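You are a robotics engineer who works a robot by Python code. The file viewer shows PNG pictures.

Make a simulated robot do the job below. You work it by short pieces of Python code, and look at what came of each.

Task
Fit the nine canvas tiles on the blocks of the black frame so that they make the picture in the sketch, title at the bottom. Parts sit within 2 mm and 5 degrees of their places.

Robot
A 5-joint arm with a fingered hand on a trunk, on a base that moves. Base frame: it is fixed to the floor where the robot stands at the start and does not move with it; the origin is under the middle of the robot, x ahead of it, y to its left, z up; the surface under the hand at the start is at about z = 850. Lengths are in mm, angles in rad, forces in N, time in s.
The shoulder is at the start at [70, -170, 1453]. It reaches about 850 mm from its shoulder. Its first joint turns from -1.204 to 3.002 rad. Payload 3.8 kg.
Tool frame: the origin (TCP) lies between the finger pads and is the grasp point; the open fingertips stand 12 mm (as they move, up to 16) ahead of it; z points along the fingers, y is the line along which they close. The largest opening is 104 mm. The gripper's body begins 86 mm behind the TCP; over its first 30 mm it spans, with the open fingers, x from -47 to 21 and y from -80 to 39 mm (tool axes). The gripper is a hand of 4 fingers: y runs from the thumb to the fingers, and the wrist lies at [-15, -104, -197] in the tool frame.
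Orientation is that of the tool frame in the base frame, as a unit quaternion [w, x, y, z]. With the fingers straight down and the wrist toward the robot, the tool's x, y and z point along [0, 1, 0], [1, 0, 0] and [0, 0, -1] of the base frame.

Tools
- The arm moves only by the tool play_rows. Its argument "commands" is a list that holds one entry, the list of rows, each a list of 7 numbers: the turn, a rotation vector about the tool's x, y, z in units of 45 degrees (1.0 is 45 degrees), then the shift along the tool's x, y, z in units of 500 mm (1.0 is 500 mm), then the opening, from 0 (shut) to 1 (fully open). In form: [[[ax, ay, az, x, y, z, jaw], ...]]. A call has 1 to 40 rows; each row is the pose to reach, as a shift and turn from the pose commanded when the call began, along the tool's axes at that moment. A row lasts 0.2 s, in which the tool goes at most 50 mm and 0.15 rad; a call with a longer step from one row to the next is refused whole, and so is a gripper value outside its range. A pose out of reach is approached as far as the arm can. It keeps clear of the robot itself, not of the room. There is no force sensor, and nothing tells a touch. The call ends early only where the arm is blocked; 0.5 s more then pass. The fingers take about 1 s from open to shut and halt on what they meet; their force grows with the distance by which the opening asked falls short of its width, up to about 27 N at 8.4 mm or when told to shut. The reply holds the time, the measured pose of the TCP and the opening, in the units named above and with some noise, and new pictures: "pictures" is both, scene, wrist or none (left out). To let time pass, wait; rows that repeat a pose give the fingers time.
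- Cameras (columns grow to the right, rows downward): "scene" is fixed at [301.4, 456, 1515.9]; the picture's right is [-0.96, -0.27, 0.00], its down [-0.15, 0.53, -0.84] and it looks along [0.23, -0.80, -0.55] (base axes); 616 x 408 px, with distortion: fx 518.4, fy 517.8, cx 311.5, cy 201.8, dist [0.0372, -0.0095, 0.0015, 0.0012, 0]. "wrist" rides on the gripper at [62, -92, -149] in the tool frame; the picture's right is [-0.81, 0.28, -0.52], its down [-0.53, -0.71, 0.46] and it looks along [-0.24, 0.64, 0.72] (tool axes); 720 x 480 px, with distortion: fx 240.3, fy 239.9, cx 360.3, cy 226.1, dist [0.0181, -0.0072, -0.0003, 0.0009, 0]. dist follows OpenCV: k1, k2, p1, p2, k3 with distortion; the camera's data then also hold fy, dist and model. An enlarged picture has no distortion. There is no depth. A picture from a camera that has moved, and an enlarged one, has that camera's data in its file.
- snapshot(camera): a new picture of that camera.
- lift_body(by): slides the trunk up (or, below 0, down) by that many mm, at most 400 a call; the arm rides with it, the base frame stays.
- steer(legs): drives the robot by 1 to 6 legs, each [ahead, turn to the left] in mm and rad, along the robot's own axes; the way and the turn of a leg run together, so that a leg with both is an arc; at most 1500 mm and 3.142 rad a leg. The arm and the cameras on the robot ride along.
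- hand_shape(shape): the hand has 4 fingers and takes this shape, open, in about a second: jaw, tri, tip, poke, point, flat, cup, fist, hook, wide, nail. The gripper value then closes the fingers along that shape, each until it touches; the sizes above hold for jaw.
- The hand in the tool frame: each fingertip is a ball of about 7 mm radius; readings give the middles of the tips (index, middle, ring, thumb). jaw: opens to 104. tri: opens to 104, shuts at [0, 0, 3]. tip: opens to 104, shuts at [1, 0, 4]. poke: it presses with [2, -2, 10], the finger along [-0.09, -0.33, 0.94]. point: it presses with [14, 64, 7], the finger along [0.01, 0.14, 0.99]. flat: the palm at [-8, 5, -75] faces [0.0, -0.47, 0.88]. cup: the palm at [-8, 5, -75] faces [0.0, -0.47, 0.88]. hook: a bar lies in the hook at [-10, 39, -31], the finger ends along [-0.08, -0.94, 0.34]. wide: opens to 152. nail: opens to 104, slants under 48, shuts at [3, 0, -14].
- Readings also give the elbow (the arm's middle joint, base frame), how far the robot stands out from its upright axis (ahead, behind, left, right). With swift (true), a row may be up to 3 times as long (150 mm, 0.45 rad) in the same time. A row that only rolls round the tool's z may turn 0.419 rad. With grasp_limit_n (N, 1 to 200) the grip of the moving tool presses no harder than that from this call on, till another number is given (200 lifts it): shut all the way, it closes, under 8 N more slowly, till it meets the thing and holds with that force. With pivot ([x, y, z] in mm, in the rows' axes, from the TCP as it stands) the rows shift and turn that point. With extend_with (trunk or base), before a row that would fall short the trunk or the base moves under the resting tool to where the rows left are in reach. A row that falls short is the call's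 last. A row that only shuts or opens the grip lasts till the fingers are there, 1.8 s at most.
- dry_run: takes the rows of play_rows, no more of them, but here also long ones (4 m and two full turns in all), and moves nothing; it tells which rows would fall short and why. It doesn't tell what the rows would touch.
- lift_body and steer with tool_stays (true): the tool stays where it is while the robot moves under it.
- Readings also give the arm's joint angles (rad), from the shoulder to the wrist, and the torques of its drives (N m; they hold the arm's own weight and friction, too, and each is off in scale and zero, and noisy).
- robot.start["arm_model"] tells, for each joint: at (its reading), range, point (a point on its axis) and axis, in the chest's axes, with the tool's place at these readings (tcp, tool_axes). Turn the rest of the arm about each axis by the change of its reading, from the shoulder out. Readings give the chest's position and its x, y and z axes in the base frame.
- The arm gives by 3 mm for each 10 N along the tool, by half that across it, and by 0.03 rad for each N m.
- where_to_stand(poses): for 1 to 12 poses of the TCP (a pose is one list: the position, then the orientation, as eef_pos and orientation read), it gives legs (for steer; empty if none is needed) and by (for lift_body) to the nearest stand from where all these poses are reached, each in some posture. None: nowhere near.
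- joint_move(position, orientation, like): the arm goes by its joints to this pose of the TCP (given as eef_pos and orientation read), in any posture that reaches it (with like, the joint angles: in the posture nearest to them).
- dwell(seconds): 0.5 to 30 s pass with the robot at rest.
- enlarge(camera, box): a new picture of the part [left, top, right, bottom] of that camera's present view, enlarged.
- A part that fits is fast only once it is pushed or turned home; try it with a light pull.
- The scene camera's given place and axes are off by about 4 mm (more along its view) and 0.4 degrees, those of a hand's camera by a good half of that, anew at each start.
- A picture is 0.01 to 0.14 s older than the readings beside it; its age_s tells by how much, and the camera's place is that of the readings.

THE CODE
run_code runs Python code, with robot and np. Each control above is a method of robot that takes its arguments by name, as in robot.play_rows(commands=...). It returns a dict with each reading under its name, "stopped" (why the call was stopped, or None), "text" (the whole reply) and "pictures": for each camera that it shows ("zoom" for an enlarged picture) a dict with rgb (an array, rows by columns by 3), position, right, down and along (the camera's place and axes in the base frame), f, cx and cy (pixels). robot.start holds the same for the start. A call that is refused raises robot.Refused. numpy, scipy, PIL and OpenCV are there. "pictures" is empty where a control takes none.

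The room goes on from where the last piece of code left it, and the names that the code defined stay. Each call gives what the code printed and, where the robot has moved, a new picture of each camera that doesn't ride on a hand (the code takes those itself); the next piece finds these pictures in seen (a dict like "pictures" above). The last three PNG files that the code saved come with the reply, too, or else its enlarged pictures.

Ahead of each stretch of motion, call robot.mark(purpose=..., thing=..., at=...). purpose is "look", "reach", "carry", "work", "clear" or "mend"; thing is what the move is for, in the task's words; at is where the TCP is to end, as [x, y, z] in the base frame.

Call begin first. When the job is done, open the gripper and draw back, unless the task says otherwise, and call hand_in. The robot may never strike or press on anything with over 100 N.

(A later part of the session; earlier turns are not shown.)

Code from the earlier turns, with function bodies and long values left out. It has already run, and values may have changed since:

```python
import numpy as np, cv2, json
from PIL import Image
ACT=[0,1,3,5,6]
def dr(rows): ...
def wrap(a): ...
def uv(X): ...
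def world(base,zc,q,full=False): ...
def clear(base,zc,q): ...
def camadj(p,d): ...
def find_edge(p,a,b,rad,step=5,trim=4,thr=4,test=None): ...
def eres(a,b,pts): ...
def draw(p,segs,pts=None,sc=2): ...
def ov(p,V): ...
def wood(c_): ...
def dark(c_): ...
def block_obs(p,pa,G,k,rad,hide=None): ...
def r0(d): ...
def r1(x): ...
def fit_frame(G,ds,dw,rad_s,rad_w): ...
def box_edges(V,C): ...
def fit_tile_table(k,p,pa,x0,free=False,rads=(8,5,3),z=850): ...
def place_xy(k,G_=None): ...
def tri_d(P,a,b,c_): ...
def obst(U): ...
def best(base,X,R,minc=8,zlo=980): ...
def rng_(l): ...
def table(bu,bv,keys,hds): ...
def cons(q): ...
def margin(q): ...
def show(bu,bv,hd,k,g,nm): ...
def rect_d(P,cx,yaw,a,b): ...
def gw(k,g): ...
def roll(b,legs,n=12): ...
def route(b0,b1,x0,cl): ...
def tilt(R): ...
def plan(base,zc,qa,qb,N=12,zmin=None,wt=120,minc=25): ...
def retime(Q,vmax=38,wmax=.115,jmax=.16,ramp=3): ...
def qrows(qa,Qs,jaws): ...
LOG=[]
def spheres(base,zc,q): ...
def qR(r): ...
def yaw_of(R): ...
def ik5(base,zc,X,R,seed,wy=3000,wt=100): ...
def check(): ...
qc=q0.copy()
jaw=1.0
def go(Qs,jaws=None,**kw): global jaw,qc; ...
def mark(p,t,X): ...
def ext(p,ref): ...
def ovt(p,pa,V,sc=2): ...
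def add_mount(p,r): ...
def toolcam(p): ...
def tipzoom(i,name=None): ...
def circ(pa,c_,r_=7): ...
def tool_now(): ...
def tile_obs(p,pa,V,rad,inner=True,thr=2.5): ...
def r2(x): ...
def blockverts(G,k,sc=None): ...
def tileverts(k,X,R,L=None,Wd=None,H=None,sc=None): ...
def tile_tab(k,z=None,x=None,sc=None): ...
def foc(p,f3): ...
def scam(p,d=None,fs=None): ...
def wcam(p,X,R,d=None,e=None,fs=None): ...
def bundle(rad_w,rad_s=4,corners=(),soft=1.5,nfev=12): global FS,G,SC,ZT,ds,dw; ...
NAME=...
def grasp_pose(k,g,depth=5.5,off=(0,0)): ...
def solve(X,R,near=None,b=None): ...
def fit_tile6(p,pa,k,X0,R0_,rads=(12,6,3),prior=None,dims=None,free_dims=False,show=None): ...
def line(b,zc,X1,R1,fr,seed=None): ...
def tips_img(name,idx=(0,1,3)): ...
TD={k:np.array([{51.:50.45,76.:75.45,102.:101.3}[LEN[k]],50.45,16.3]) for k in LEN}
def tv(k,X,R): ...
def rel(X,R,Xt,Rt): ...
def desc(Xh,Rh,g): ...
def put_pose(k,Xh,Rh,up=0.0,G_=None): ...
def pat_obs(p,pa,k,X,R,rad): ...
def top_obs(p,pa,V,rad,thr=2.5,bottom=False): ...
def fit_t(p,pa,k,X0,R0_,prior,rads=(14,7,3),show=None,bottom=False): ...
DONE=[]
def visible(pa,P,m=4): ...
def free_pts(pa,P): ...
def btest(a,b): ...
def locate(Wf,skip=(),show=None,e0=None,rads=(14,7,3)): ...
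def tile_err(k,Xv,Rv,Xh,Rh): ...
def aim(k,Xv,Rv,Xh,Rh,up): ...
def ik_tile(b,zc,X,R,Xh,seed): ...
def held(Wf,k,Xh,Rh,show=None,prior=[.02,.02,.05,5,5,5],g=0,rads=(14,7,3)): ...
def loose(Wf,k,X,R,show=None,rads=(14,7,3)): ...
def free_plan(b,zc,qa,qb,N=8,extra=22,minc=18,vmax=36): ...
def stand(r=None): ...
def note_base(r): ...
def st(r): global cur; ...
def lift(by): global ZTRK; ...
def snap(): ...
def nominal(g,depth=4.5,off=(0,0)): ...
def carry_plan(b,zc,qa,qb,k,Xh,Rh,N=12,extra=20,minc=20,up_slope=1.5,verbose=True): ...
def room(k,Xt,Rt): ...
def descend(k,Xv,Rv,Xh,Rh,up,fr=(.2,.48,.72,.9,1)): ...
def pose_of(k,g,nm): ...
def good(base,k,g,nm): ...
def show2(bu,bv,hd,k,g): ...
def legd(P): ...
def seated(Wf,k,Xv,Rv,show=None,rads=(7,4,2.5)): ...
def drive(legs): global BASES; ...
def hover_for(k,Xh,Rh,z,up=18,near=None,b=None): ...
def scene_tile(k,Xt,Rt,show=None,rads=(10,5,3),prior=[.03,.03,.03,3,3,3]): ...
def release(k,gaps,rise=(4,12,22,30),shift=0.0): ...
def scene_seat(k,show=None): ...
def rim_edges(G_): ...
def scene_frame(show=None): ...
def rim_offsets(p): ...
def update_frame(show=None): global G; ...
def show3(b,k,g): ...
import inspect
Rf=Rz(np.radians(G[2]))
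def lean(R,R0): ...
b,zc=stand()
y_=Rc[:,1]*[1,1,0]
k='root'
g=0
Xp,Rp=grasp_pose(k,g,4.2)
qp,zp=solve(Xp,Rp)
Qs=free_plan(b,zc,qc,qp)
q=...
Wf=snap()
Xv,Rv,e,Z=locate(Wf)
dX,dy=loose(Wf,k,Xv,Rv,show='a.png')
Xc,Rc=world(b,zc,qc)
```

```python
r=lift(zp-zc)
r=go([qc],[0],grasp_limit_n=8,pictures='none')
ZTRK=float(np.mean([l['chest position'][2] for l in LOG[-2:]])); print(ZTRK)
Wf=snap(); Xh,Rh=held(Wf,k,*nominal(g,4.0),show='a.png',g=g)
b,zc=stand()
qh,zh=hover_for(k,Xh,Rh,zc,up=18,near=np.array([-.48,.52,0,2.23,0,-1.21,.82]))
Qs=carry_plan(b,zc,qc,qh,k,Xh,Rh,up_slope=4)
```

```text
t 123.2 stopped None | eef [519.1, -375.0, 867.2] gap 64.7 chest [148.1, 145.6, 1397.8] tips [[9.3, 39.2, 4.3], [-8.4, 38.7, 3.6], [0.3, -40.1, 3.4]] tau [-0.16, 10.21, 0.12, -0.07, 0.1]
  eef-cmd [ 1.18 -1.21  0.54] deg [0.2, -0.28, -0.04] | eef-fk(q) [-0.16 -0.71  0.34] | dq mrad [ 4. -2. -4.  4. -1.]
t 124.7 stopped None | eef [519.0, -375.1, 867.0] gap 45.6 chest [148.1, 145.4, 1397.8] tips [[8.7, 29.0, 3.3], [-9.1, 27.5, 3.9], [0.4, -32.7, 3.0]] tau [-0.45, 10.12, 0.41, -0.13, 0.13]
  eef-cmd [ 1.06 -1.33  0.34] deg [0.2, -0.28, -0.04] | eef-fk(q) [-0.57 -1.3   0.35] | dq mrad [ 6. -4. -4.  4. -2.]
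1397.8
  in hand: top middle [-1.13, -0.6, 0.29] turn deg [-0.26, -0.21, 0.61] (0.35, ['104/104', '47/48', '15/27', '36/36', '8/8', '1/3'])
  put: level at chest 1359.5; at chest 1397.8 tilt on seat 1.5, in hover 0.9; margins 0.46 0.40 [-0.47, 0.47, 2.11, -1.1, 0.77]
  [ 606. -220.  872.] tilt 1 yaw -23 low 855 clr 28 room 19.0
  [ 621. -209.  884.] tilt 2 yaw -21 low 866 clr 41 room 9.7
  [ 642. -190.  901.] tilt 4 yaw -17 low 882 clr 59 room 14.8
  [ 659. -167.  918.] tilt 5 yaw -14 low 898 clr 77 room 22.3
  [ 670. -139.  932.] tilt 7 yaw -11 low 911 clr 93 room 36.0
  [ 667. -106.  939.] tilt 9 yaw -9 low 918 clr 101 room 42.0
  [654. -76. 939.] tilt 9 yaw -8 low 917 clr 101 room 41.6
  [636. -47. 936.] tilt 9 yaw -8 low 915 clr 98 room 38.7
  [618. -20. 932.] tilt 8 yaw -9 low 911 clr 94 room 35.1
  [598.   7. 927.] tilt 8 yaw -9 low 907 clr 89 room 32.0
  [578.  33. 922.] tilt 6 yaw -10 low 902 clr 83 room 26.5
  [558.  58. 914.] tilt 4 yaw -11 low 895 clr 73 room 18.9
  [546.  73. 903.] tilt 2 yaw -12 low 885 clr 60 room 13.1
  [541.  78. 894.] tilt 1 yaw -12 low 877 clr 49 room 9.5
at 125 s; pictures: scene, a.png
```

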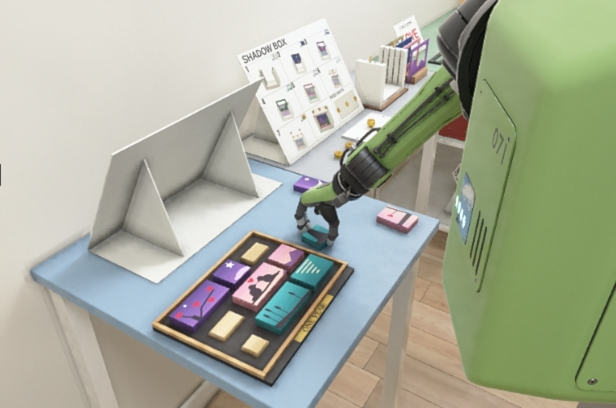

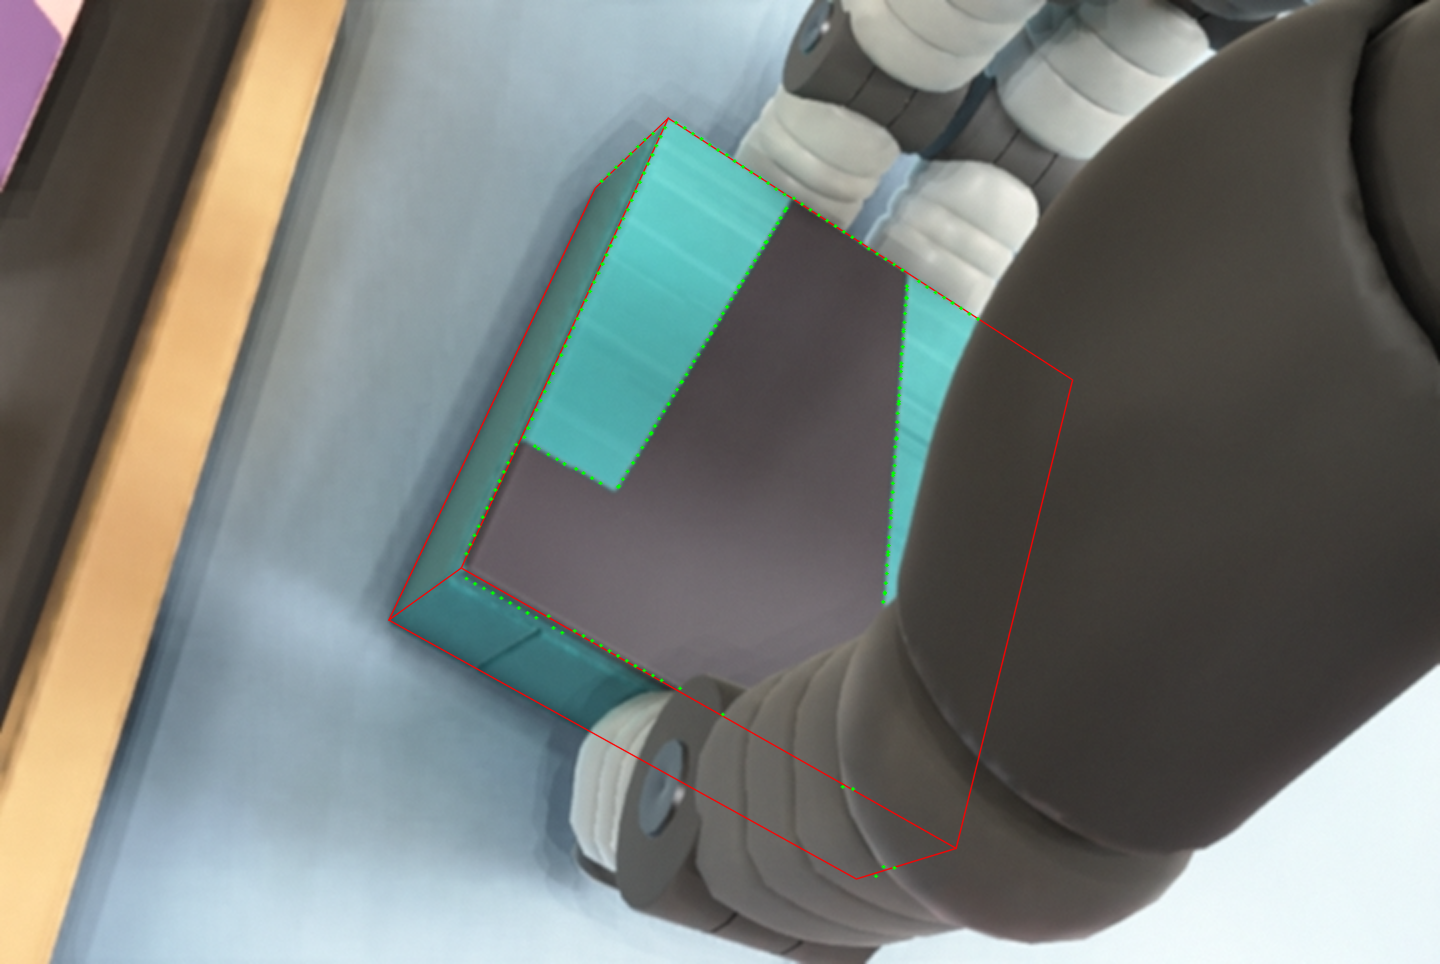

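```python
def carry2(b,zc,qa,qb,k,Xh,Rh,rise=22,N=12,minc=20,extra=20):
    """as carry_plan, with a straight lift-off blended in"""
    Xa,Ra=world(b,zc,qa); q1=ik5(b,zc,Xa+[0,0,rise/2],Ra,qa); q2=ik5(b,zc,Xa+[0,0,rise],Ra,q1)
    Vh=tv(k,Xh,Rh)[:4]; Xa,Ra=world(b,zc,q2); Xb,Rb=world(b,zc,qb)
    za=(Vh@Ra.T+Xa)[:,2].min(); zb=(Vh@Rb.T+Xb)[:,2].min(); ya,yb=yaw_of(Ra),yaw_of(Rb); rad=np.hypot(*TD[k][:2])/2
    def zmin(X,R,t):
        da=np.linalg.norm((X-Xa)[:2])+abs(wrap(yaw_of(R)-ya))*rad*.7; db=np.linalg.norm((X-Xb)[:2])+abs(wrap(yaw_of(R)-yb))*rad*.7
        return min(877+extra,za+da*1.5,zb+db*.9)-(Vh@R.T)[:,2].min()
    Q=plan(b,zc,q2,qb,N=N,zmin=zmin,minc=minc)
    Qs=retime(np.vstack([qa,Q]),vmax=34,wmax=.115)
    for q in Qs:
        X,R=world(b,zc,q); print(' ',uv(X)[0].round(0),'tilt',round(tilt(R)),'yaw',round(np.degrees(yaw_of(R))),'low',round((Vh@R.T+X)[:,2].min()),'clr',round(clear(b,zc,q)),'room',round(room(k,X+R@Xh,R@Rh),1))
    return Qs
print(uv(world(b,zc,qc)[0]))
Qs=carry2(b,zc,qc,qh,k,Xh,Rh)
```

```text
[[ 597.82 -224.9   866.05]]
  [ 593. -230.  869.] tilt 1 yaw -25 low 852 clr 24 room 28.3
  [ 588. -236.  876.] tilt 3 yaw -26 low 858 clr 29 room 33.8
  [ 603. -220.  891.] tilt 4 yaw -24 low 872 clr 44 room 20.2
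  [ 622. -198.  903.] tilt 3 yaw -21 low 885 clr 57 room 17.8
  [ 639. -173.  914.] tilt 3 yaw -18 low 896 clr 71 room 20.3
  [ 644. -143.  922.] tilt 4 yaw -15 low 903 clr 80 room 27.6
  [ 640. -112.  926.] tilt 5 yaw -14 low 907 clr 86 room 31.0
  [630. -82. 926.] tilt 6 yaw -13 low 907 clr 87 room 30.9
  [617. -53. 925.] tilt 6 yaw -12 low 906 clr 86 room 29.8
  [602. -24. 924.] tilt 6 yaw -12 low 904 clr 85 room 28.8
  [587.   4. 922.] tilt 6 yaw -12 low 902 clr 83 room 26.4
  [572.  31. 919.] tilt 5 yaw -12 low 900 clr 80 room 23.9
  [555.  58. 913.] tilt 4 yaw -12 low 894 clr 72 room 18.0
  [545.  73. 902.] tilt 2 yaw -12 low 885 clr 59 room 12.7
  [541.  78. 894.] tilt 1 yaw -12 low 877 clr 49 room 9.5
at 125 s; pictures: none, as the robot has not moved
```

```python
Qs=carry_plan(b,zc,qc,qh,k,Xh,Rh,up_slope=4,N=18,extra=20)
print(); Xa,Ra=world(b,zc,qc); q1=ik5(b,zc,Xa+[2,2,14],Ra,qc)
Qs2=carry_plan(b,zc,q1,qh,k,Xh,Rh,up_slope=2.5,N=12,extra=20)
```

```text
[ 606. -221.  872.] tilt 1 yaw -23 low 855 clr 28 room 20.3
  [ 622. -213.  884.] tilt 2 yaw -21 low 866 clr 41 room 13.7
  [ 644. -198.  902.] tilt 3 yaw -18 low 883 clr 60 room 15.8
  [ 664. -181.  920.] tilt 5 yaw -14 low 900 clr 79 room 25.5
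  [ 679. -157.  936.] tilt 7 yaw -11 low 915 clr 96 room 41.6
  [ 678. -127.  943.] tilt 8 yaw -9 low 922 clr 104 room 48.2
  [665. -98. 941.] tilt 9 yaw -8 low 919 clr 103 room 43.6
  [648. -71. 936.] tilt 9 yaw -8 low 915 clr 98 room 38.9
  [631. -44. 932.] tilt 9 yaw -9 low 910 clr 94 room 34.6
  [613. -18. 928.] tilt 8 yaw -9 low 907 clr 90 room 31.3
  [595.   8. 925.] tilt 7 yaw -10 low 905 clr 86 room 29.0
  [577.  35. 922.] tilt 6 yaw -10 low 902 clr 82 room 26.5
  [558.  59. 914.] tilt 3 yaw -11 low 895 clr 72 room 19.4
  [546.  72. 902.] tilt 1 yaw -12 low 885 clr 58 room 12.3
  [541.  78. 894.] tilt 1 yaw -12 low 877 clr 49 room 9.5

  [ 607. -217.  885.] tilt 2 yaw -23 low 867 clr 40 room 16.1
  [ 621. -205.  894.] tilt 1 yaw -21 low 877 clr 50 room 10.9
  [ 640. -184.  909.] tilt 3 yaw -18 low 890 clr 66 room 16.7
  [ 654. -159.  922.] tilt 5 yaw -15 low 902 clr 80 room 26.3
  [ 658. -130.  931.] tilt 7 yaw -12 low 911 clr 91 room 34.7
  [652. -99. 935.] tilt 8 yaw -11 low 914 clr 96 room 37.8
  [640. -70. 935.] tilt 8 yaw -10 low 914 clr 96 room 37.8
  [626. -42. 934.] tilt 9 yaw -9 low 913 clr 96 room 36.7
  [611. -15. 932.] tilt 8 yaw -9 low 911 clr 94 room 35.3
  [595.  12. 930.] tilt 7 yaw -10 low 909 clr 91 room 33.3
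  [578.  38. 924.] tilt 6 yaw -10 low 905 clr 84 room 29.0
  [559.  60. 913.] tilt 3 yaw -11 low 895 clr 71 room 18.8
  [547.  72. 901.] tilt 1 yaw -12 low 884 clr 57 room 11.7
  [541.  78. 894.] tilt 1 yaw -12 low 877 clr 49 room 9.5
at 125 s; pictures: none, as the robot has not moved
```

```python
q0=ik5(b,zc,Xa+[0,0,5],Ra,qc)
mark('carry',NAME[k],put_pose(k,Xh,Rh)[0])
r=go([q0,q1]+list(Qs2),pictures='none')
Wf=snap(); Xh,Rh=held(Wf,k,Xh,Rh,g=g,rads=(7,4,3),show='a.png')
Image.fromarray(Wf['rgb']).resize((1440,960),Image.LANCZOS).save('b.png')
Xv,Rv,e,Z=locate(Wf,skip=(k,))
tile_err(k,Xv,Rv,Xh,Rh)
Xs,Rs=scene_tile(k,Xv+Rv@Xh,Rv@Rh,show='c.png')
Xc,Rc=world(b,zc,qc); print('vision-cmd',Rf.T@(Xv-Xc),lean(Rv,Rc))
for kk in ('reeds','branch'): seated(Wf,kk,Xv,Rv)
```

```text
Traceback (most recent call last):
  File "code100", line 3, in <module>
    r=go([q0,q1]+list(Qs2),pictures='none')
  File "code24", line 27, in go
    assert t.startswith('every row'),t
           ~~~~~~~~~~~~^^^^^^^^^^^^^
AssertionError: would fall short: row 1, 2, 3, 4, 6, 7, 8, 9, 10, 11, 12, 13, 14, 15, 16 (row 1: the arm can't take that pose from this posture; short by 6.0 mm and 0.017 rad; no clear posture reaches the last pose from here; with extend_with the robot looks for a place from which the rows are in reach)
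fingertips at the last pose, as now bent (base frame): [[530.0, -290.0, 1006.0], [522.0, -305.0, 1010.0], [473.0, -286.0, 1063.0], [471.0, -277.0, 991.0]]
at 125 s; pictures: scene
```

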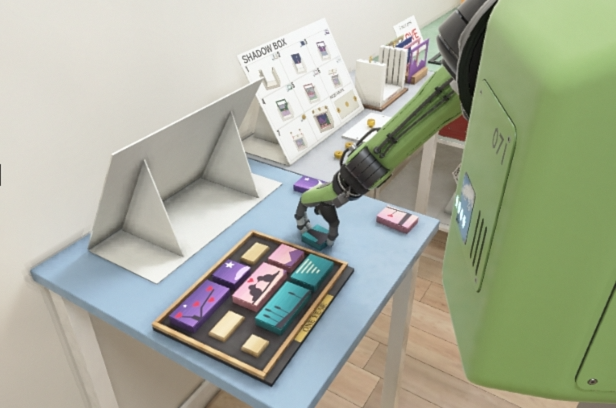

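```python
print(qc[ACT],cur['joint angles'])
for q in [q0,q1]+list(Qs2): print(q[ACT],np.round(cons(q),1))
def test(Qs): 
    t=dr(qrows(qc,Qs,[jaw]*len(Qs)))['text']; print(t[:330].replace('\n',' ')); return t.startswith('every row')
test([qc]); test([q0]); test([q1]); test(list(Qs)); test(list(Qs2))
for q in Qs: print(q[ACT])
```

```text
[-0.87  1.17  1.47 -0.3   1.69] [-0.86, 1.171, 0.0, 1.461, 0.0, -0.297, 1.688]
[-0.9   1.21  1.48 -0.31  1.73] [ 3.   3.6  0.3 66. ]
[-0.95  1.28  1.51 -0.32  1.81] [ 2.6  3.3  0.2 65.9]
[-0.94  1.29  1.53 -0.33  1.8 ] [ 2.5  3.2  0.2 65.5]
[-0.93  1.32  1.55 -0.36  1.79] [ 2.4  3.   0.2 64.4]
[-0.9   1.35  1.6  -0.39  1.76] [ 2.4  2.8  0.2 62.2]
[-0.87  1.37  1.66 -0.44  1.71] [ 2.4  2.6  0.2 58.9]
[-0.82  1.34  1.74 -0.51  1.63] [ 2.7  2.5  0.3 54.3]
[-0.76  1.27  1.82 -0.59  1.52] [ 3.   2.3  0.5 49.5]
[-0.71  1.18  1.9  -0.67  1.41] [ 3.3  2.   0.7 44.9]
[-0.66  1.07  1.97 -0.75  1.3 ] [ 3.6  1.6  0.8 40.7]
[-0.62  0.96  2.03 -0.83  1.19] [ 3.8  1.1  0.9 36.9]
[-0.57  0.84  2.08 -0.91  1.07] [ 3.8  0.6  1.  33.4]
[-0.54  0.71  2.12 -0.99  0.96] [ 3.6  0.   0.9 30.2]
[-0.5   0.58  2.13 -1.05  0.86] [ 3.1  0.5  0.8 26.9]
[-0.48  0.5   2.12 -1.09  0.8 ] [ 2.6  0.8  0.6 24.8]
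[-0.47  0.47  2.11 -1.1   0.77] [ 2.3  0.9  0.5 23.9]
every row is in reach fingertips at the last pose, as now bent (base frame): [[549.0, -378.0, 862.0], [541.0, -393.0, 862.0], [502.0, -393.0, 926.0], [489.0, -360.0, 863.0]]
would fall short: row 1 (row 1: the arm can't take that pose from this posture; short by 6.0 mm and 0.017 rad; no clear posture reaches the last pose from here; it does with the tool turned by [0.244, -0.105, 0.0] rad about the base axes; with extend_with the robot looks for a place from which the rows are in reach) fingertips a
would fall short: row 1 (row 1: the arm can't take that pose from this posture; short by 30.0 mm and 0.087 rad; no clear posture reaches the last pose from here; it does with the tool turned by [-0.471, 0.209, 0.052] rad about the base axes; with extend_with the robot looks for a place from which the rows are in reach) fingertip
would fall short: row 4, 5, 6, 7, 8, 9, 10, 11, 12, 13, 14, 15 (row 4: the arm can't take that pose from this posture; short by 17.0 mm and 0.07 rad; no clear posture reaches the last pose from here; with extend_with the robot looks for a place from which the rows are in reach) fingertips at the last pose, as now bent (base fram
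would fall short: row 1, 2, 4, 5, 6, 7, 8, 9, 10, 11, 12, 13, 14 (row 1: the arm can't take that pose from this posture; short by 30.0 mm and 0.087 rad; no clear posture reaches the last pose from here; with extend_with the robot looks for a place from which the rows are in reach) fingertips at the last pose, as now bent (base f
[-0.87  1.2   1.47 -0.3   1.69]
[-0.86  1.24  1.49 -0.31  1.69]
[-0.86  1.3   1.53 -0.33  1.69]
[-0.85  1.35  1.57 -0.35  1.68]
[-0.83  1.39  1.62 -0.4   1.65]
[-0.79  1.36  1.71 -0.47  1.58]
[-0.74  1.29  1.79 -0.54  1.49]
[-0.7   1.19  1.87 -0.63  1.4 ]
[-0.66  1.08  1.94 -0.71  1.3 ]
[-0.62  0.97  2.01 -0.79  1.2 ]
[-0.59  0.85  2.06 -0.87  1.09]
[-0.55  0.73  2.11 -0.96  0.99]
[-0.51  0.59  2.14 -1.04  0.88]
[-0.49  0.51  2.13 -1.08  0.81]
[-0.47  0.47  2.11 -1.1   0.77]
at 125 s; pictures: scene
```

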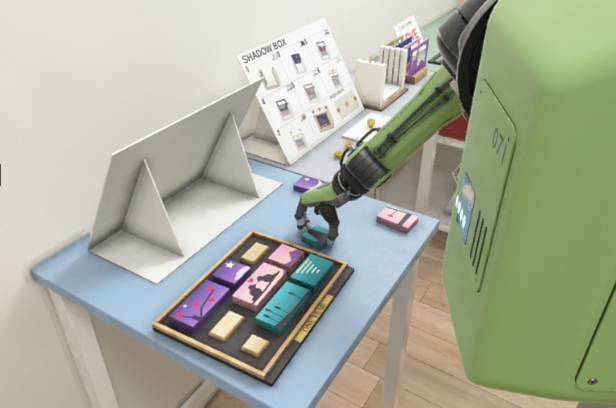

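```python
print(robot.start['arm_model'])
import dis
used={}
for n,f in list(globals().items()):
    if inspect.isfunction(f) and f.__globals__ is globals():
        def names(c):
            s={i.argval for i in dis.get_instructions(c) if i.opname=='LOAD_GLOBAL'}
            for cc in c.co_consts:
                if inspect.iscode(cc): s|=names(cc)
            return s
        for v in names(f.__code__):
            if v in globals() and not callable(globals()[v]) and not inspect.ismodule(globals()[v]): used.setdefault(v,[]).append(n)
print({v:f[:4] for v,f in used.items()})
```

```text
{'at': [-0.9252, 1.88112, 0.0, 2.27242, 0.0, -0.7018, 1.88094], 'range': [[-1.15192, 2.96706], [-0.40143, 2.56563], [0.0, 0.0], [0.03491, 2.51327], [0.0, 0.0], [-2.00713, 2.00713], [-3.00197, 3.00197]], 'point': [[69.9, -100.0, 0.1], [69.9, -169.2, 0.1], [94.8, -266.2, 18.8], [170.6, -492.5, 38.9], [215.0, -458.3, -38.3], [273.3, -339.9, -178.8], [306.4, -339.9, -222.7]], 'axis': [[0.0, -1.0, 0.0003], [-0.6017, 0.0002, 0.7987], [0.0, 0.0, 0.0], [0.7606, 0.3054, 0.5729], [0.0, 0.0, 0.0], [0.7606, 0.3054, 0.5729], [0.6018, -0.0004, -0.7987]], 'slides': [False, False, False, False, False, False, False], 'tcp': [377.7, -325.0, -376.1], 'tool_axes': [[0.0001, 1.0, -0.0004], [1.0, -0.0001, 0.0], [0.0, -0.0004, -1.0]]}
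{'robot': ['zoom', 'dr', 'go', 'lift'], 'q0': ['fk'], 'PT': ['fk'], 'ACT': ['fk', 'inlim', 'margin', 'show'], 'AX': ['fk'], 'tcp0': ['fk'], 'R0': ['fk'], 'RT0': ['fam', 'ikz'], 'RNG': ['inlim', 'margin', 'plan', 'ik5'], 'TH': ['uv', 'xy', 'f'], 'L2': ['ikz'], 'WZ': ['ikz'], 'E0': ['ikz'], 'aT': ['ikz'], 'wT': ['ikz'], 'SH': ['ikz'], 'F0': ['ikz'], 'HS': ['spheres'], 'HR': ['spheres'], 'LEN': ['layout', 'blockverts', 'tileverts', 'fit_tile_table'], 'ROWS': ['layout'], 'SC': ['blockverts', 'tileverts', 'bundle', 'fit_tile6'], 'BLK': ['fit_frame', 'bundle', 'locate'], 'BW': ['fit_frame'], 'SHP': ['fit_frame'], 'BS': ['fit_frame', 'r1', 'bundle'], 'Zw': ['r0'], 'G': ['r0', 'r1', 'place_xy', 'pose_of'], 'wp': ['r0'], 'pp': ['r1'], 'ds': ['r1', 'bundle', 'scam'], 'TH_': ['tileverts', 'fit_tile_table', 'fit_tile6'], 'WID': ['tileverts', 'fit_tile_table', 'gw', 'fit_tile6'], 'GR': ['table'], 'LOG': ['st'], 'BASES': ['stand', 'note_base', 'drive'], 'ZTRK': ['stand', 'lift'], 'qc': ['check', 'go', 'line', 'aim'], 'cur': ['check', 'tipzoom', 'tool_now', 'tips_img'], 'jaw': ['go', 'test'], 'ZT': ['tile_tab', 'bundle', 'grasp_pose', 'loose'], 'TP': ['tile_tab', 'bundle', 'grasp_pose', 'loose'], 'MOUNT': ['add_mount', 'toolcam'], 'dw': ['tipzoom', 'wcam', 'bundle'], 'W2': ['tipzoom', 'tips_img'], 'FS': ['wcam', 'bundle', 'scam'], 'M0': ['wcam', 'bundle'], 'TS': ['bundle'], 'O3': ['bundle', 'tips_img', 'held', 'seated'], 'I3': ['bundle', 'tips_img', 'held', 'seated'], 'TIPOBS': ['bundle'], 'ST': ['bundle'], 'S0': ['bundle', 'scene_tile'], 'pt': ['r2'], 's2': ['r2'], 'cn': ['r2'], 'TD': ['tv', 'carry_plan', 'room', 'carry2'], 'PAT': ['fit_t', 'pat_obs'], 'HANDPOLY': ['free_pts'], 'DONE': ['locate', 'room', 'release'], 'NAME': ['release'], 'G0': ['rim_offsets', 'update_frame'], 'RIM0': ['scene_frame'],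 'Rf': ['lean']}
at 125 s; pictures: none, as the robot has not moved
```

```python
q0=np.array(robot.start['arm_model']['at'])
print(uv(world(b,zc,qc)[0]),'should be 597.82 -224.9 866.05'); check()
qlift=ik5(b,zc,Xa+[0,0,5],Ra,qc); QQ=[qlift,q1]+list(Qs2)
test(QQ)
for q in QQ[:4]: print(uv(world(b,zc,q)[0]))
```

```text
[[ 597.82 -224.9   866.05]] should be 597.82 -224.9 866.05
  eef-cmd [ 1.06 -1.33  0.95] deg [0.2, -0.28, -0.04] | eef-fk(q) [-0.57 -1.3   0.96] | dq mrad [ 6. -4. -4.  4. -2.]
every row is in reach fingertips at the last pose, as now bent (base frame): [[574.0, -64.0, 890.0], [569.0, -82.0, 890.0], [532.0, -91.0, 954.0], [512.0, -60.0, 891.0]]
[[ 597.82 -224.9   871.04]]
[[ 599.24 -222.44  880.03]]
[[ 606.71 -216.82  884.77]]
[[ 620.94 -204.73  894.32]]
at 125 s; pictures: scene
```

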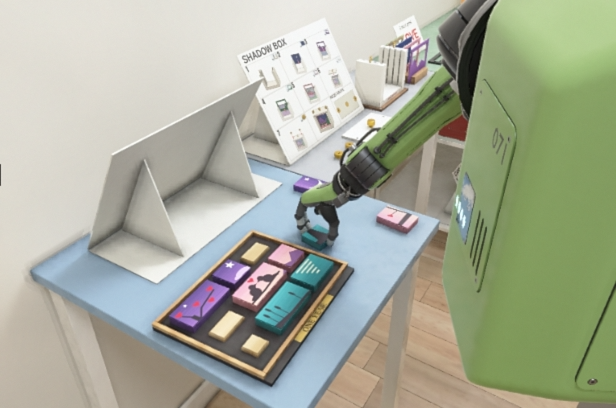

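```python
mark('carry',NAME[k],put_pose(k,Xh,Rh)[0])
r=go(QQ,pictures='none')
Wf=snap(); Xh,Rh=held(Wf,k,Xh,Rh,g=g,rads=(7,4,3),show='a.png')
Image.fromarray(Wf['rgb']).resize((1440,960),Image.LANCZOS).save('b.png')
Xv,Rv,e,Z=locate(Wf,skip=(k,))
tile_err(k,Xv,Rv,Xh,Rh)
Xs,Rs=scene_tile(k,Xv+Rv@Xh,Rv@Rh,show='c.png')
Xc,Rc=world(b,zc,qc); print('vision-cmd',Rf.T@(Xv-Xc),lean(Rv,Rc))
for kk in ('reeds','branch'): seated(Wf,kk,Xv,Rv)
```

```text
t 128.3 stopped None | eef [543.9, -66.1, 894.8] gap 45.1 chest [148.0, 145.8, 1398.3] tips [[9.0, 28.3, 3.6], [-9.1, 27.5, 3.9], [0.4, -32.7, 3.0]] tau [0.36, 5.99, 5.54, 0.39, 0.11]
  eef-cmd [1.97 0.79 0.64] deg [-0.13, -0.12, 0.18] | eef-fk(q) [-1.19  1.26  0.1 ] | dq mrad [ 7.  1. -5.  0. -3.]
  in hand: top middle [-0.99, -1.46, -0.29] turn deg [-0.74, -0.3, 0.08] (0.38, ['104/104', '43/49', '2/26', '36/36', '9/9'])
  frame fit: e mrad,mm [-0.13, -0.32, -2.52, 1.36, -1.87, 0.87] {'trunk': (23, 0.05)}
  root off its place (up,left,height) mm [3.55, -0.69, 20.05] turn deg [0.36, -0.0, 0.5]
  scene:  root off its place (up,left,height) mm [2.98, -1.07, 19.69] turn deg [0.2, 0.25, 0.56]
    (0.21, ['119/119', '34/44', '11/19', '26/35', '40/41', '10/10'])
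vision-cmd [ 4.21 -0.76  1.47] [-0.1 -0.2 -0. ]
  reeds off its place (up,left,height) mm [-0.07, 0.11, 0.47] turn deg [0.57, -0.3, -0.12]
    (0.16, ['291/291', '4/4', '0/5', '40/40', '35/35', '7/8'])
  branch off its place (up,left,height) mm [3.99, -1.46, -2.66] turn deg [-0.18, -1.22, 0.61]
    (0.35, ['176/192', '19/30', '4/9', '4/29', '1/5'])
at 128 s; pictures: scene, a.png, b.png, c.png
```

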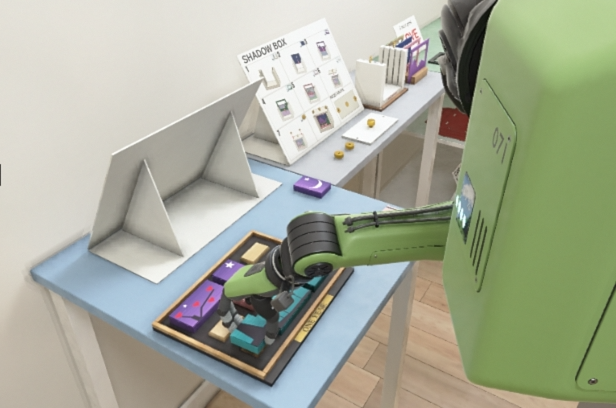

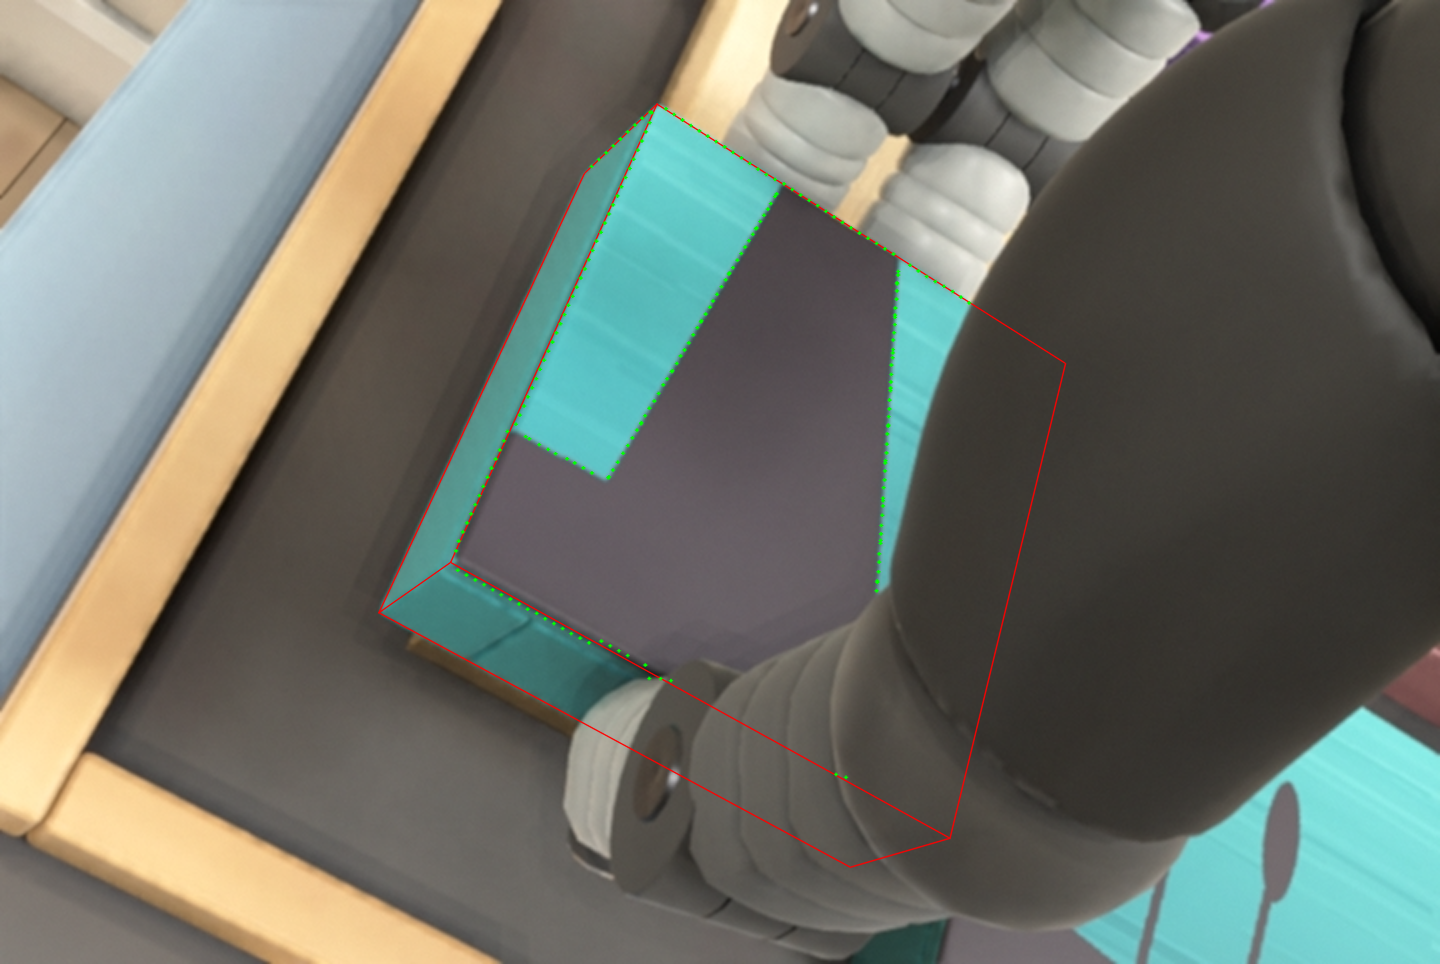

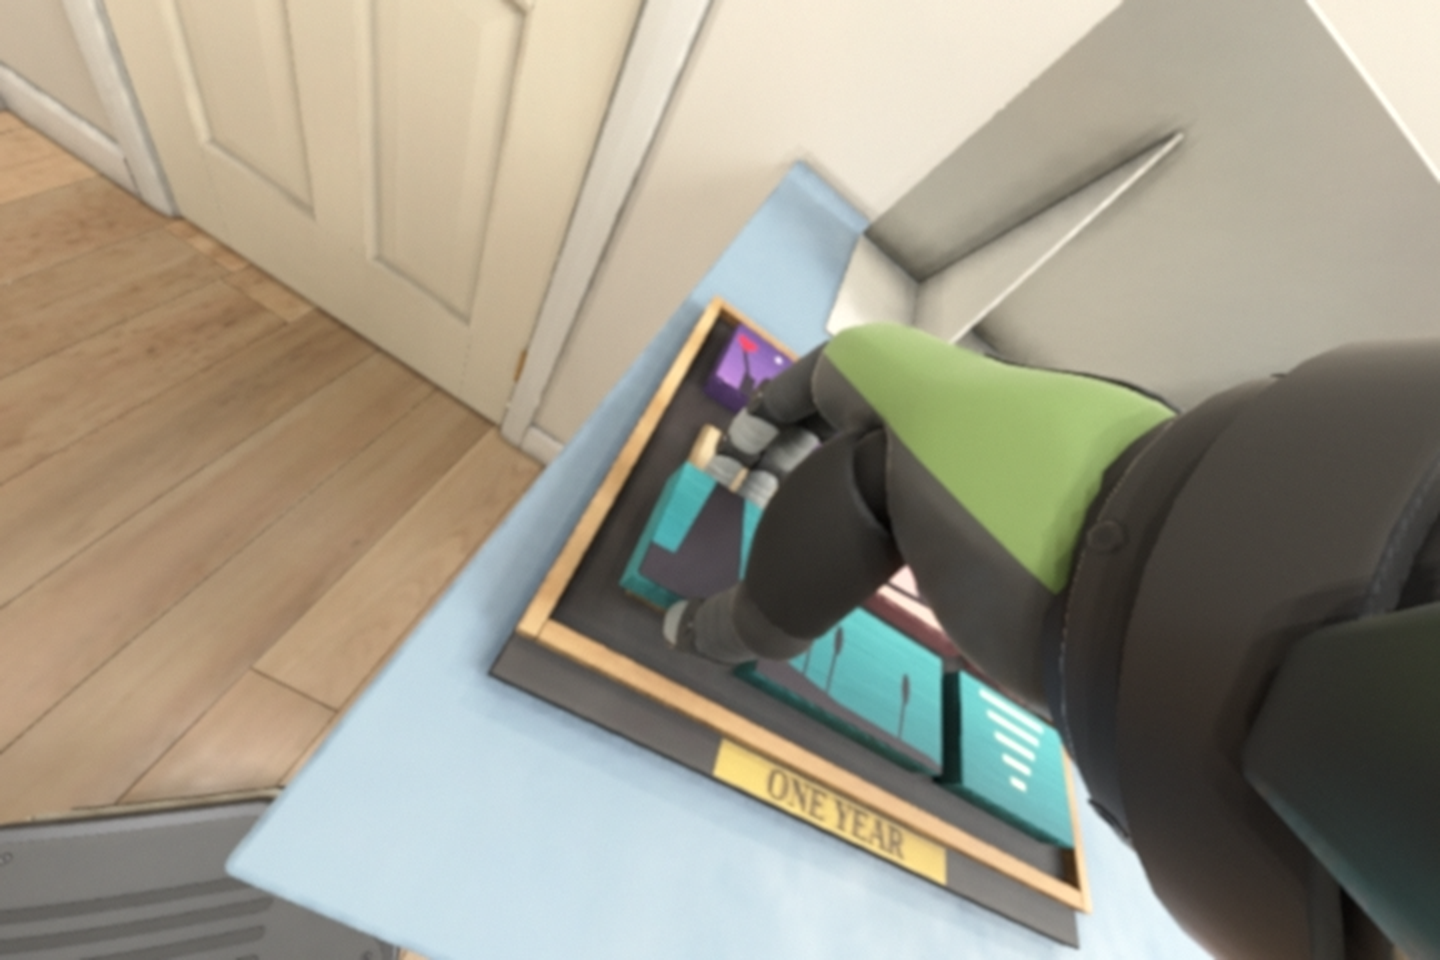

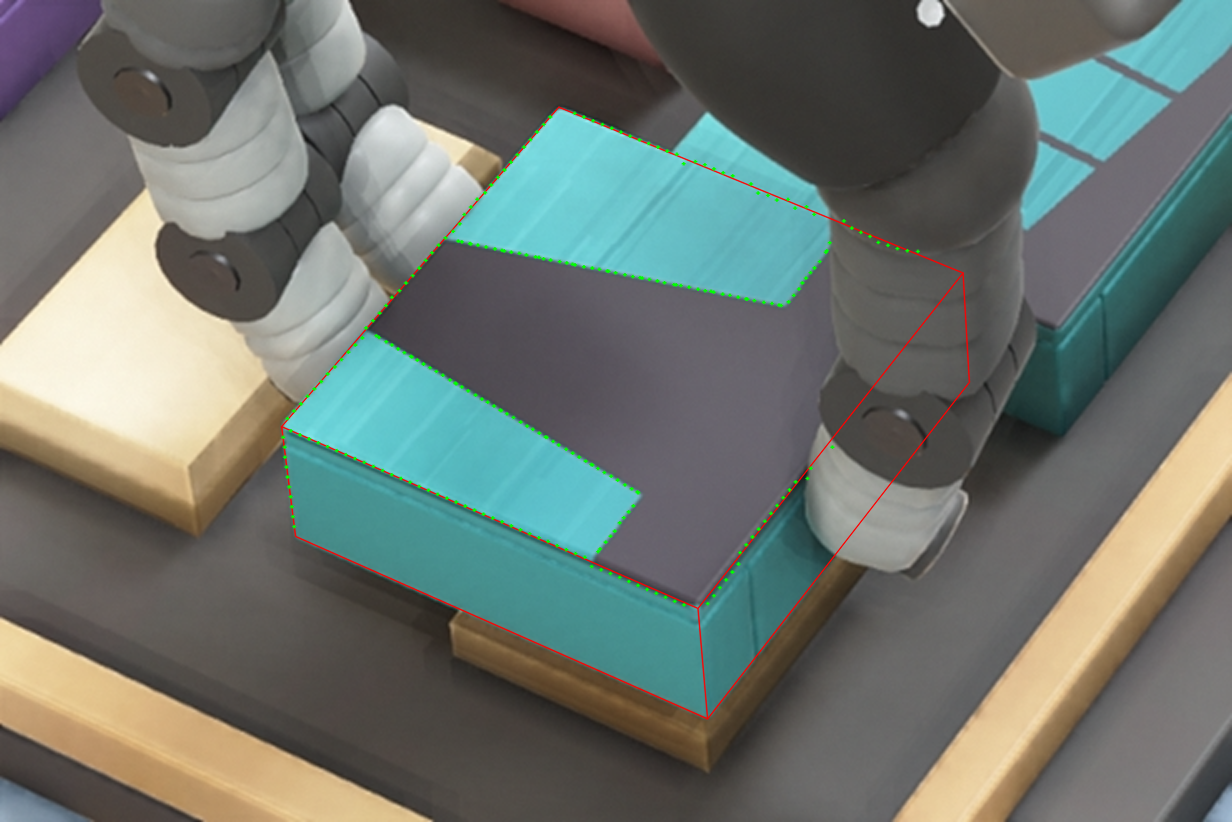

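```python
r=descend(k,Xv+Rf@np.array([-0.6,-0.15,-0.2]),Rv,Xh,Rh,up=3.3,fr=(.2,.48,.74,.92,1))
Wf=snap(); Xh,Rh=held(Wf,k,Xh,Rh,g=g,rads=(7,4,3))
Xv,Rv,e,Z=locate(Wf,skip=(k,),e0=e)
tile_err(k,Xv,Rv,Xh,Rh)
Xs,Rs=scene_tile(k,Xv+Rv@Xh,Rv@Rh,show='c.png'); scene_seat('branch')
```

```text
tile tilt on the way down [0.6, 1.0, 1.1, 1.2, 1.3]
t 129.6 stopped None | eef [542.0, -65.9, 878.2] gap 45.1 chest [148.3, 145.6, 1398.2] tips [[9.0, 28.3, 3.6], [-9.1, 27.5, 3.9], [0.4, -32.7, 3.0]] tau [-0.14, 4.98, 5.05, 0.32, 0.1]
  eef-cmd [ 2.48 -0.3   0.61] deg [0.02, -0.17, 0.1] | eef-fk(q) [-0.52  0.78  0.33] | dq mrad [ 6.  3. -5.  2.  1.]
  in hand: top middle [-1.01, -0.92, -0.12] turn deg [-0.73, -0.96, 0.09] (0.31, ['104/104', '48/48', '13/16', '37/37', '8/8'])
  frame fit: e mrad,mm [0.02, 0.1, -0.83, 1.01, -0.81, 0.11] {'trunk': (34, 0.05)}
  root off its place (up,left,height) mm [0.94, 0.16, 2.41] turn deg [0.27, 1.0, 0.0]
  scene:  root off its place (up,left,height) mm [0.36, -0.55, 2.94] turn deg [-0.23, 1.16, -0.07]
    (0.24, ['118/118', '34/44', '16/20', '30/34', '42/42', '10/10'])
  scene:  branch off its place (up,left,height) mm [0.07, -0.25, 0.02] turn deg [0.29, -0.35, 0.35]
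    (0.12, ['561/561', '0/15', '54/62', '28/29', '62/62', '1/7'])
at 130 s; pictures: scene, c.png
```

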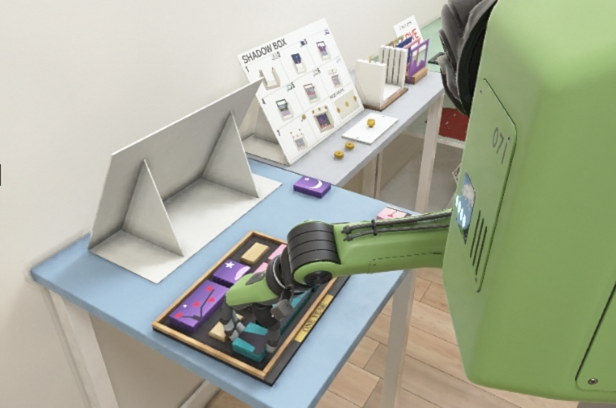

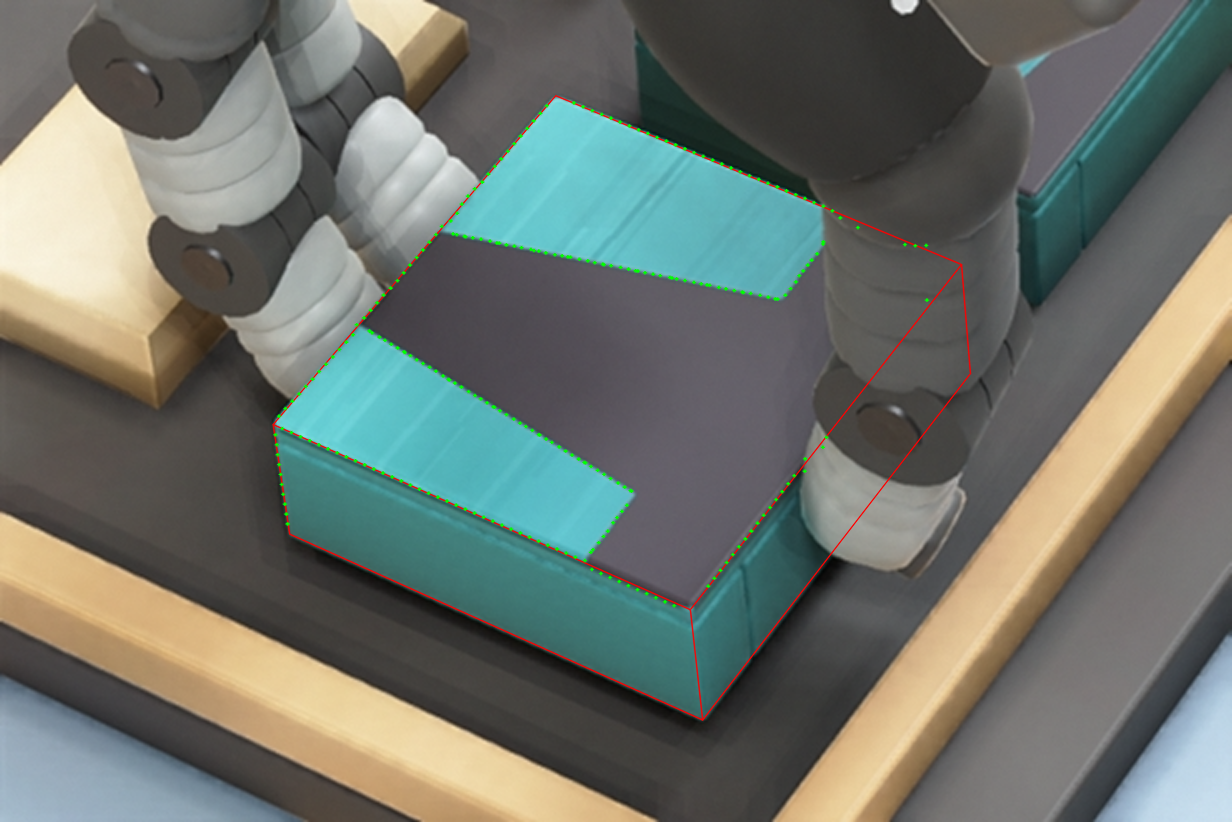

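```python
r=release(k,[53.5]*4,rise=(4,13,24))
scene_seat('root',show='c.png'); scene_seat('reeds')
ZTRK=1398.2
k='moon'; g=90; b,zc=stand()
Xp,Rp=grasp_pose(k,g,4.0)
qp,zp=solve(Xp,Rp); print(qp[ACT],zp,uv(Xp))
print('clearance going down',[round(clear(b,z,qp)) for z in np.linspace(zc,zp,8)])
Qs=free_plan(b,zc,qc,qp,minc=30)
for q in Qs:
    X,R=world(b,zc,q); print(uv(X)[0].round(0),round(tilt(R),1),round(np.degrees(yaw_of(R))),round(clear(b,zc,q)))
test(list(Qs))
```

```text
tilt rising [2.3, 2.1, 1.8, 1.4] margin 0.37
t 131.5 stopped None | eef [540.2, -66.7, 901.9] gap 53.4 chest [148.0, 145.5, 1398.2] tips [[8.5, 33.6, 3.2], [-7.5, 33.8, 3.7], [0.8, -35.4, 3.4]] tau [-0.17, 6.14, 5.78, 0.34, 0.19]
  eef-cmd [ 0.67 -1.11  0.31] deg [-0.13, 0.01, -0.21] | eef-fk(q) [-1.17 -0.61 -0.17] | dq mrad [ 5.  1. -2. -3.  1.]
  scene:  root off its place (up,left,height) mm [-0.07, -0.05, -0.54] turn deg [-0.24, 0.09, -0.16]
    (0.23, ['119/119', '34/44', '29/29', '30/32', '41/41', '9/9', '4/5'])
  scene:  reeds off its place (up,left,height) mm [-0.39, 0.03, 0.84] turn deg [0.21, -0.18, -0.27]
    (0.39, ['224/227', '8/20', '30/56', '19/21', '17/23', '5/7', '7/7'])
[-0.97  1.57  0.64  0.67  1.94] 1208.84626056822 [[ 711.19 -388.63  866.71]]
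clearance going down [57, 57, 57, 57, 57, 57, 50, 23]
  rows 18 max tilt 11.0 tips low [893.0, 895.0, 897.0, 898.0, 899.0, 899.0, 901.0, 905.0, 911.0, 919.0, 931.0, 945.0, 961.0, 979.0, 1000.0, 1022.0, 1037.0, 1045.0] min clr 57.0
[546.  70. 904.] 0.3 -12 61
[562.  54. 909.] 2.9 -11 67
[586.  29. 913.] 6.2 -9 73
[608.   2. 915.] 8.7 -7 77
[628. -26. 917.] 10.3 -5 79
[646. -55. 918.] 11.0 -3 81
[662. -86. 920.] 11.2 -2 83
[ 677. -117.  923.] 10.8 -1 86
[ 689. -149.  929.] 9.9 -1 91
[ 699. -182.  937.] 8.8 -1 98
[ 706. -214.  947.] 7.5 -2 108
[ 712. -246.  960.] 6.1 -3 92
[ 716. -277.  975.] 4.7 -4 81
[ 717. -306.  993.] 3.4 -6 82
[ 717. -335. 1012.] 2.1 -8 76
[ 715. -363. 1033.] 1.0 -10 67
[ 713. -380. 1049.] 0.3 -12 62
[ 711. -389. 1056.] 0.0 -13 57
every row is in reach fingertips at the last pose, as now bent (base frame): [[618.0, -561.0, 1052.0], [615.0, -577.0, 1052.0], [571.0, -585.0, 1111.0], [550.0, -554.0, 1052.0]]
at 131 s; pictures: scene, c.png
```

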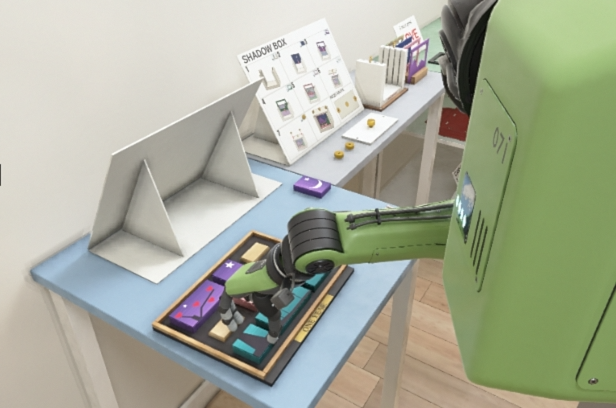

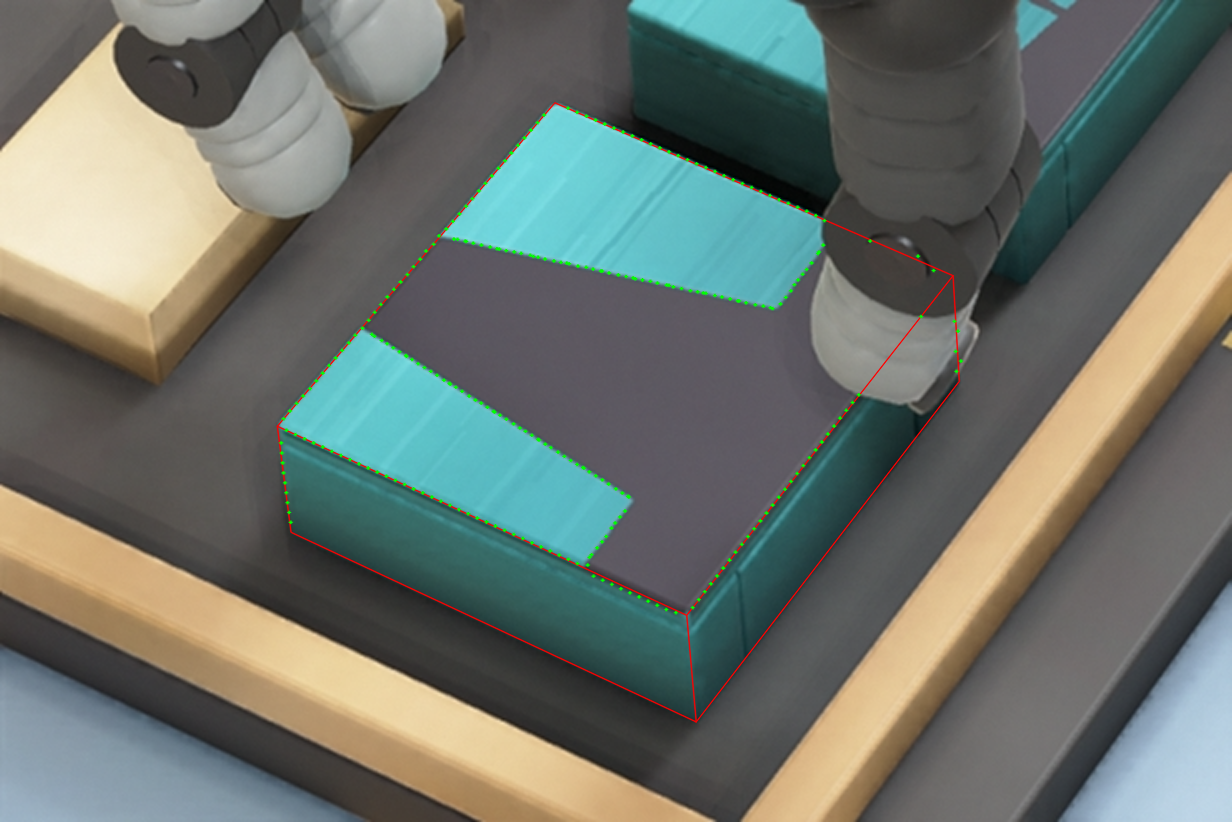

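```python
mark('reach',NAME[k],Xp)
r=go(Qs,[jaw]*4+[89/104]*(len(Qs)-4),pictures='none')
Wf=snap(); Image.fromarray(Wf['rgb']).resize((1440,960),Image.LANCZOS).save('b.png')
Xv,Rv,e,Z=locate(Wf)
dX,dy=loose(Wf,k,Xv,Rv,show='a.png')
Xc,Rc=world(b,zc,qc); print('vision-cmd',(Xv-Xc),lean(Rv,Rc),'-> tile in command frame',dX-(Xv-Xc))
for kk in DONE: scene_seat(kk)
```

```text
t 135.6 stopped None | eef [584.6, -561.1, 1055.2] gap 89.6 chest [148.2, 147.1, 1396.8] tips [[9.6, 50.7, 4.1], [-8.0, 50.5, 3.8], [0.3, -53.4, 3.1]] tau [1.65, 11.29, -3.74, -0.39, 0.12]
  eef-cmd [ 0.17  0.32 -1.07] deg [0.24, -0.1, -0.15] | eef-fk(q) [ 0.25  0.59 -1.55] | dq mrad [ 3. -2. -2.  2.  4.]
  frame fit: e mrad,mm [-0.96, 0.26, -0.37, -0.02, 2.09, -1.01] {'moon': (130, 0.07)}
  moon seen off by [0.19, 1.27, 0.48] 0.31 (0.27, ['291/292', '33/33', '55/58', '1/3'])
vision-cmd [ 0.04  2.2  -1.3 ] [ 0.2 -0.1 -0.2] -> tile in command frame [ 0.15 -0.93  1.78]
  scene:  hill off its place (up,left,height) mm [-0.79, 1.16, 0.76] turn deg [-0.09, -0.39, -0.65]
    (0.22, ['92/93', '33/33', '6/37', '44/44', '38/38', '10/10', '11/11'])
  scene:  birds off its place (up,left,height) mm [0.41, 0.34, 0.22] turn deg [0.0, -0.04, 0.1]
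    (0.12, ['503/503', '32/32', '53/57', '30/30', '58/58', '7/7', '7/7'])
  scene:  cloud off its place (up,left,height) mm [0.74, -0.89, -0.47] turn deg [-0.34, -0.08, -0.02]
    (0.52, ['169/175', '38/44', '7/41', '42/42', '40/41', '11/11', '9/10'])
  scene:  branch off its place (up,left,height) mm [0.26, -0.42, -0.23] turn deg [0.31, -0.35, 0.36]
    (0.12, ['561/561', '0/9', '60/60', '29/29', '62/62', '1/7', '6/7'])
  scene:  refl off its place (up,left,height) mm [0.57, 0.19, 0.03] turn deg [0.16, 0.05, -0.4]
    (0.16, ['350/350', '39/39', '0/10', '38/38', '0/40', '0/8'])
  scene:  reeds off its place (up,left,height) mm [-0.52, 0.3, 1.1] turn deg [0.29, -0.27, -0.15]
    (0.26, ['467/467', '5/33', '57/57', '31/31', '57/57', '6/7', '6/7'])
  scene:  root off its place (up,left,height) mm [-0.78, 0.87, 0.73] turn deg [-0.2, -1.21, 0.74]
    (0.32, ['111/111', '34/44', '16/31', '42/42', '22/32', '8/8', '9/9'])
at 136 s; pictures: scene, b.png, a.png
```

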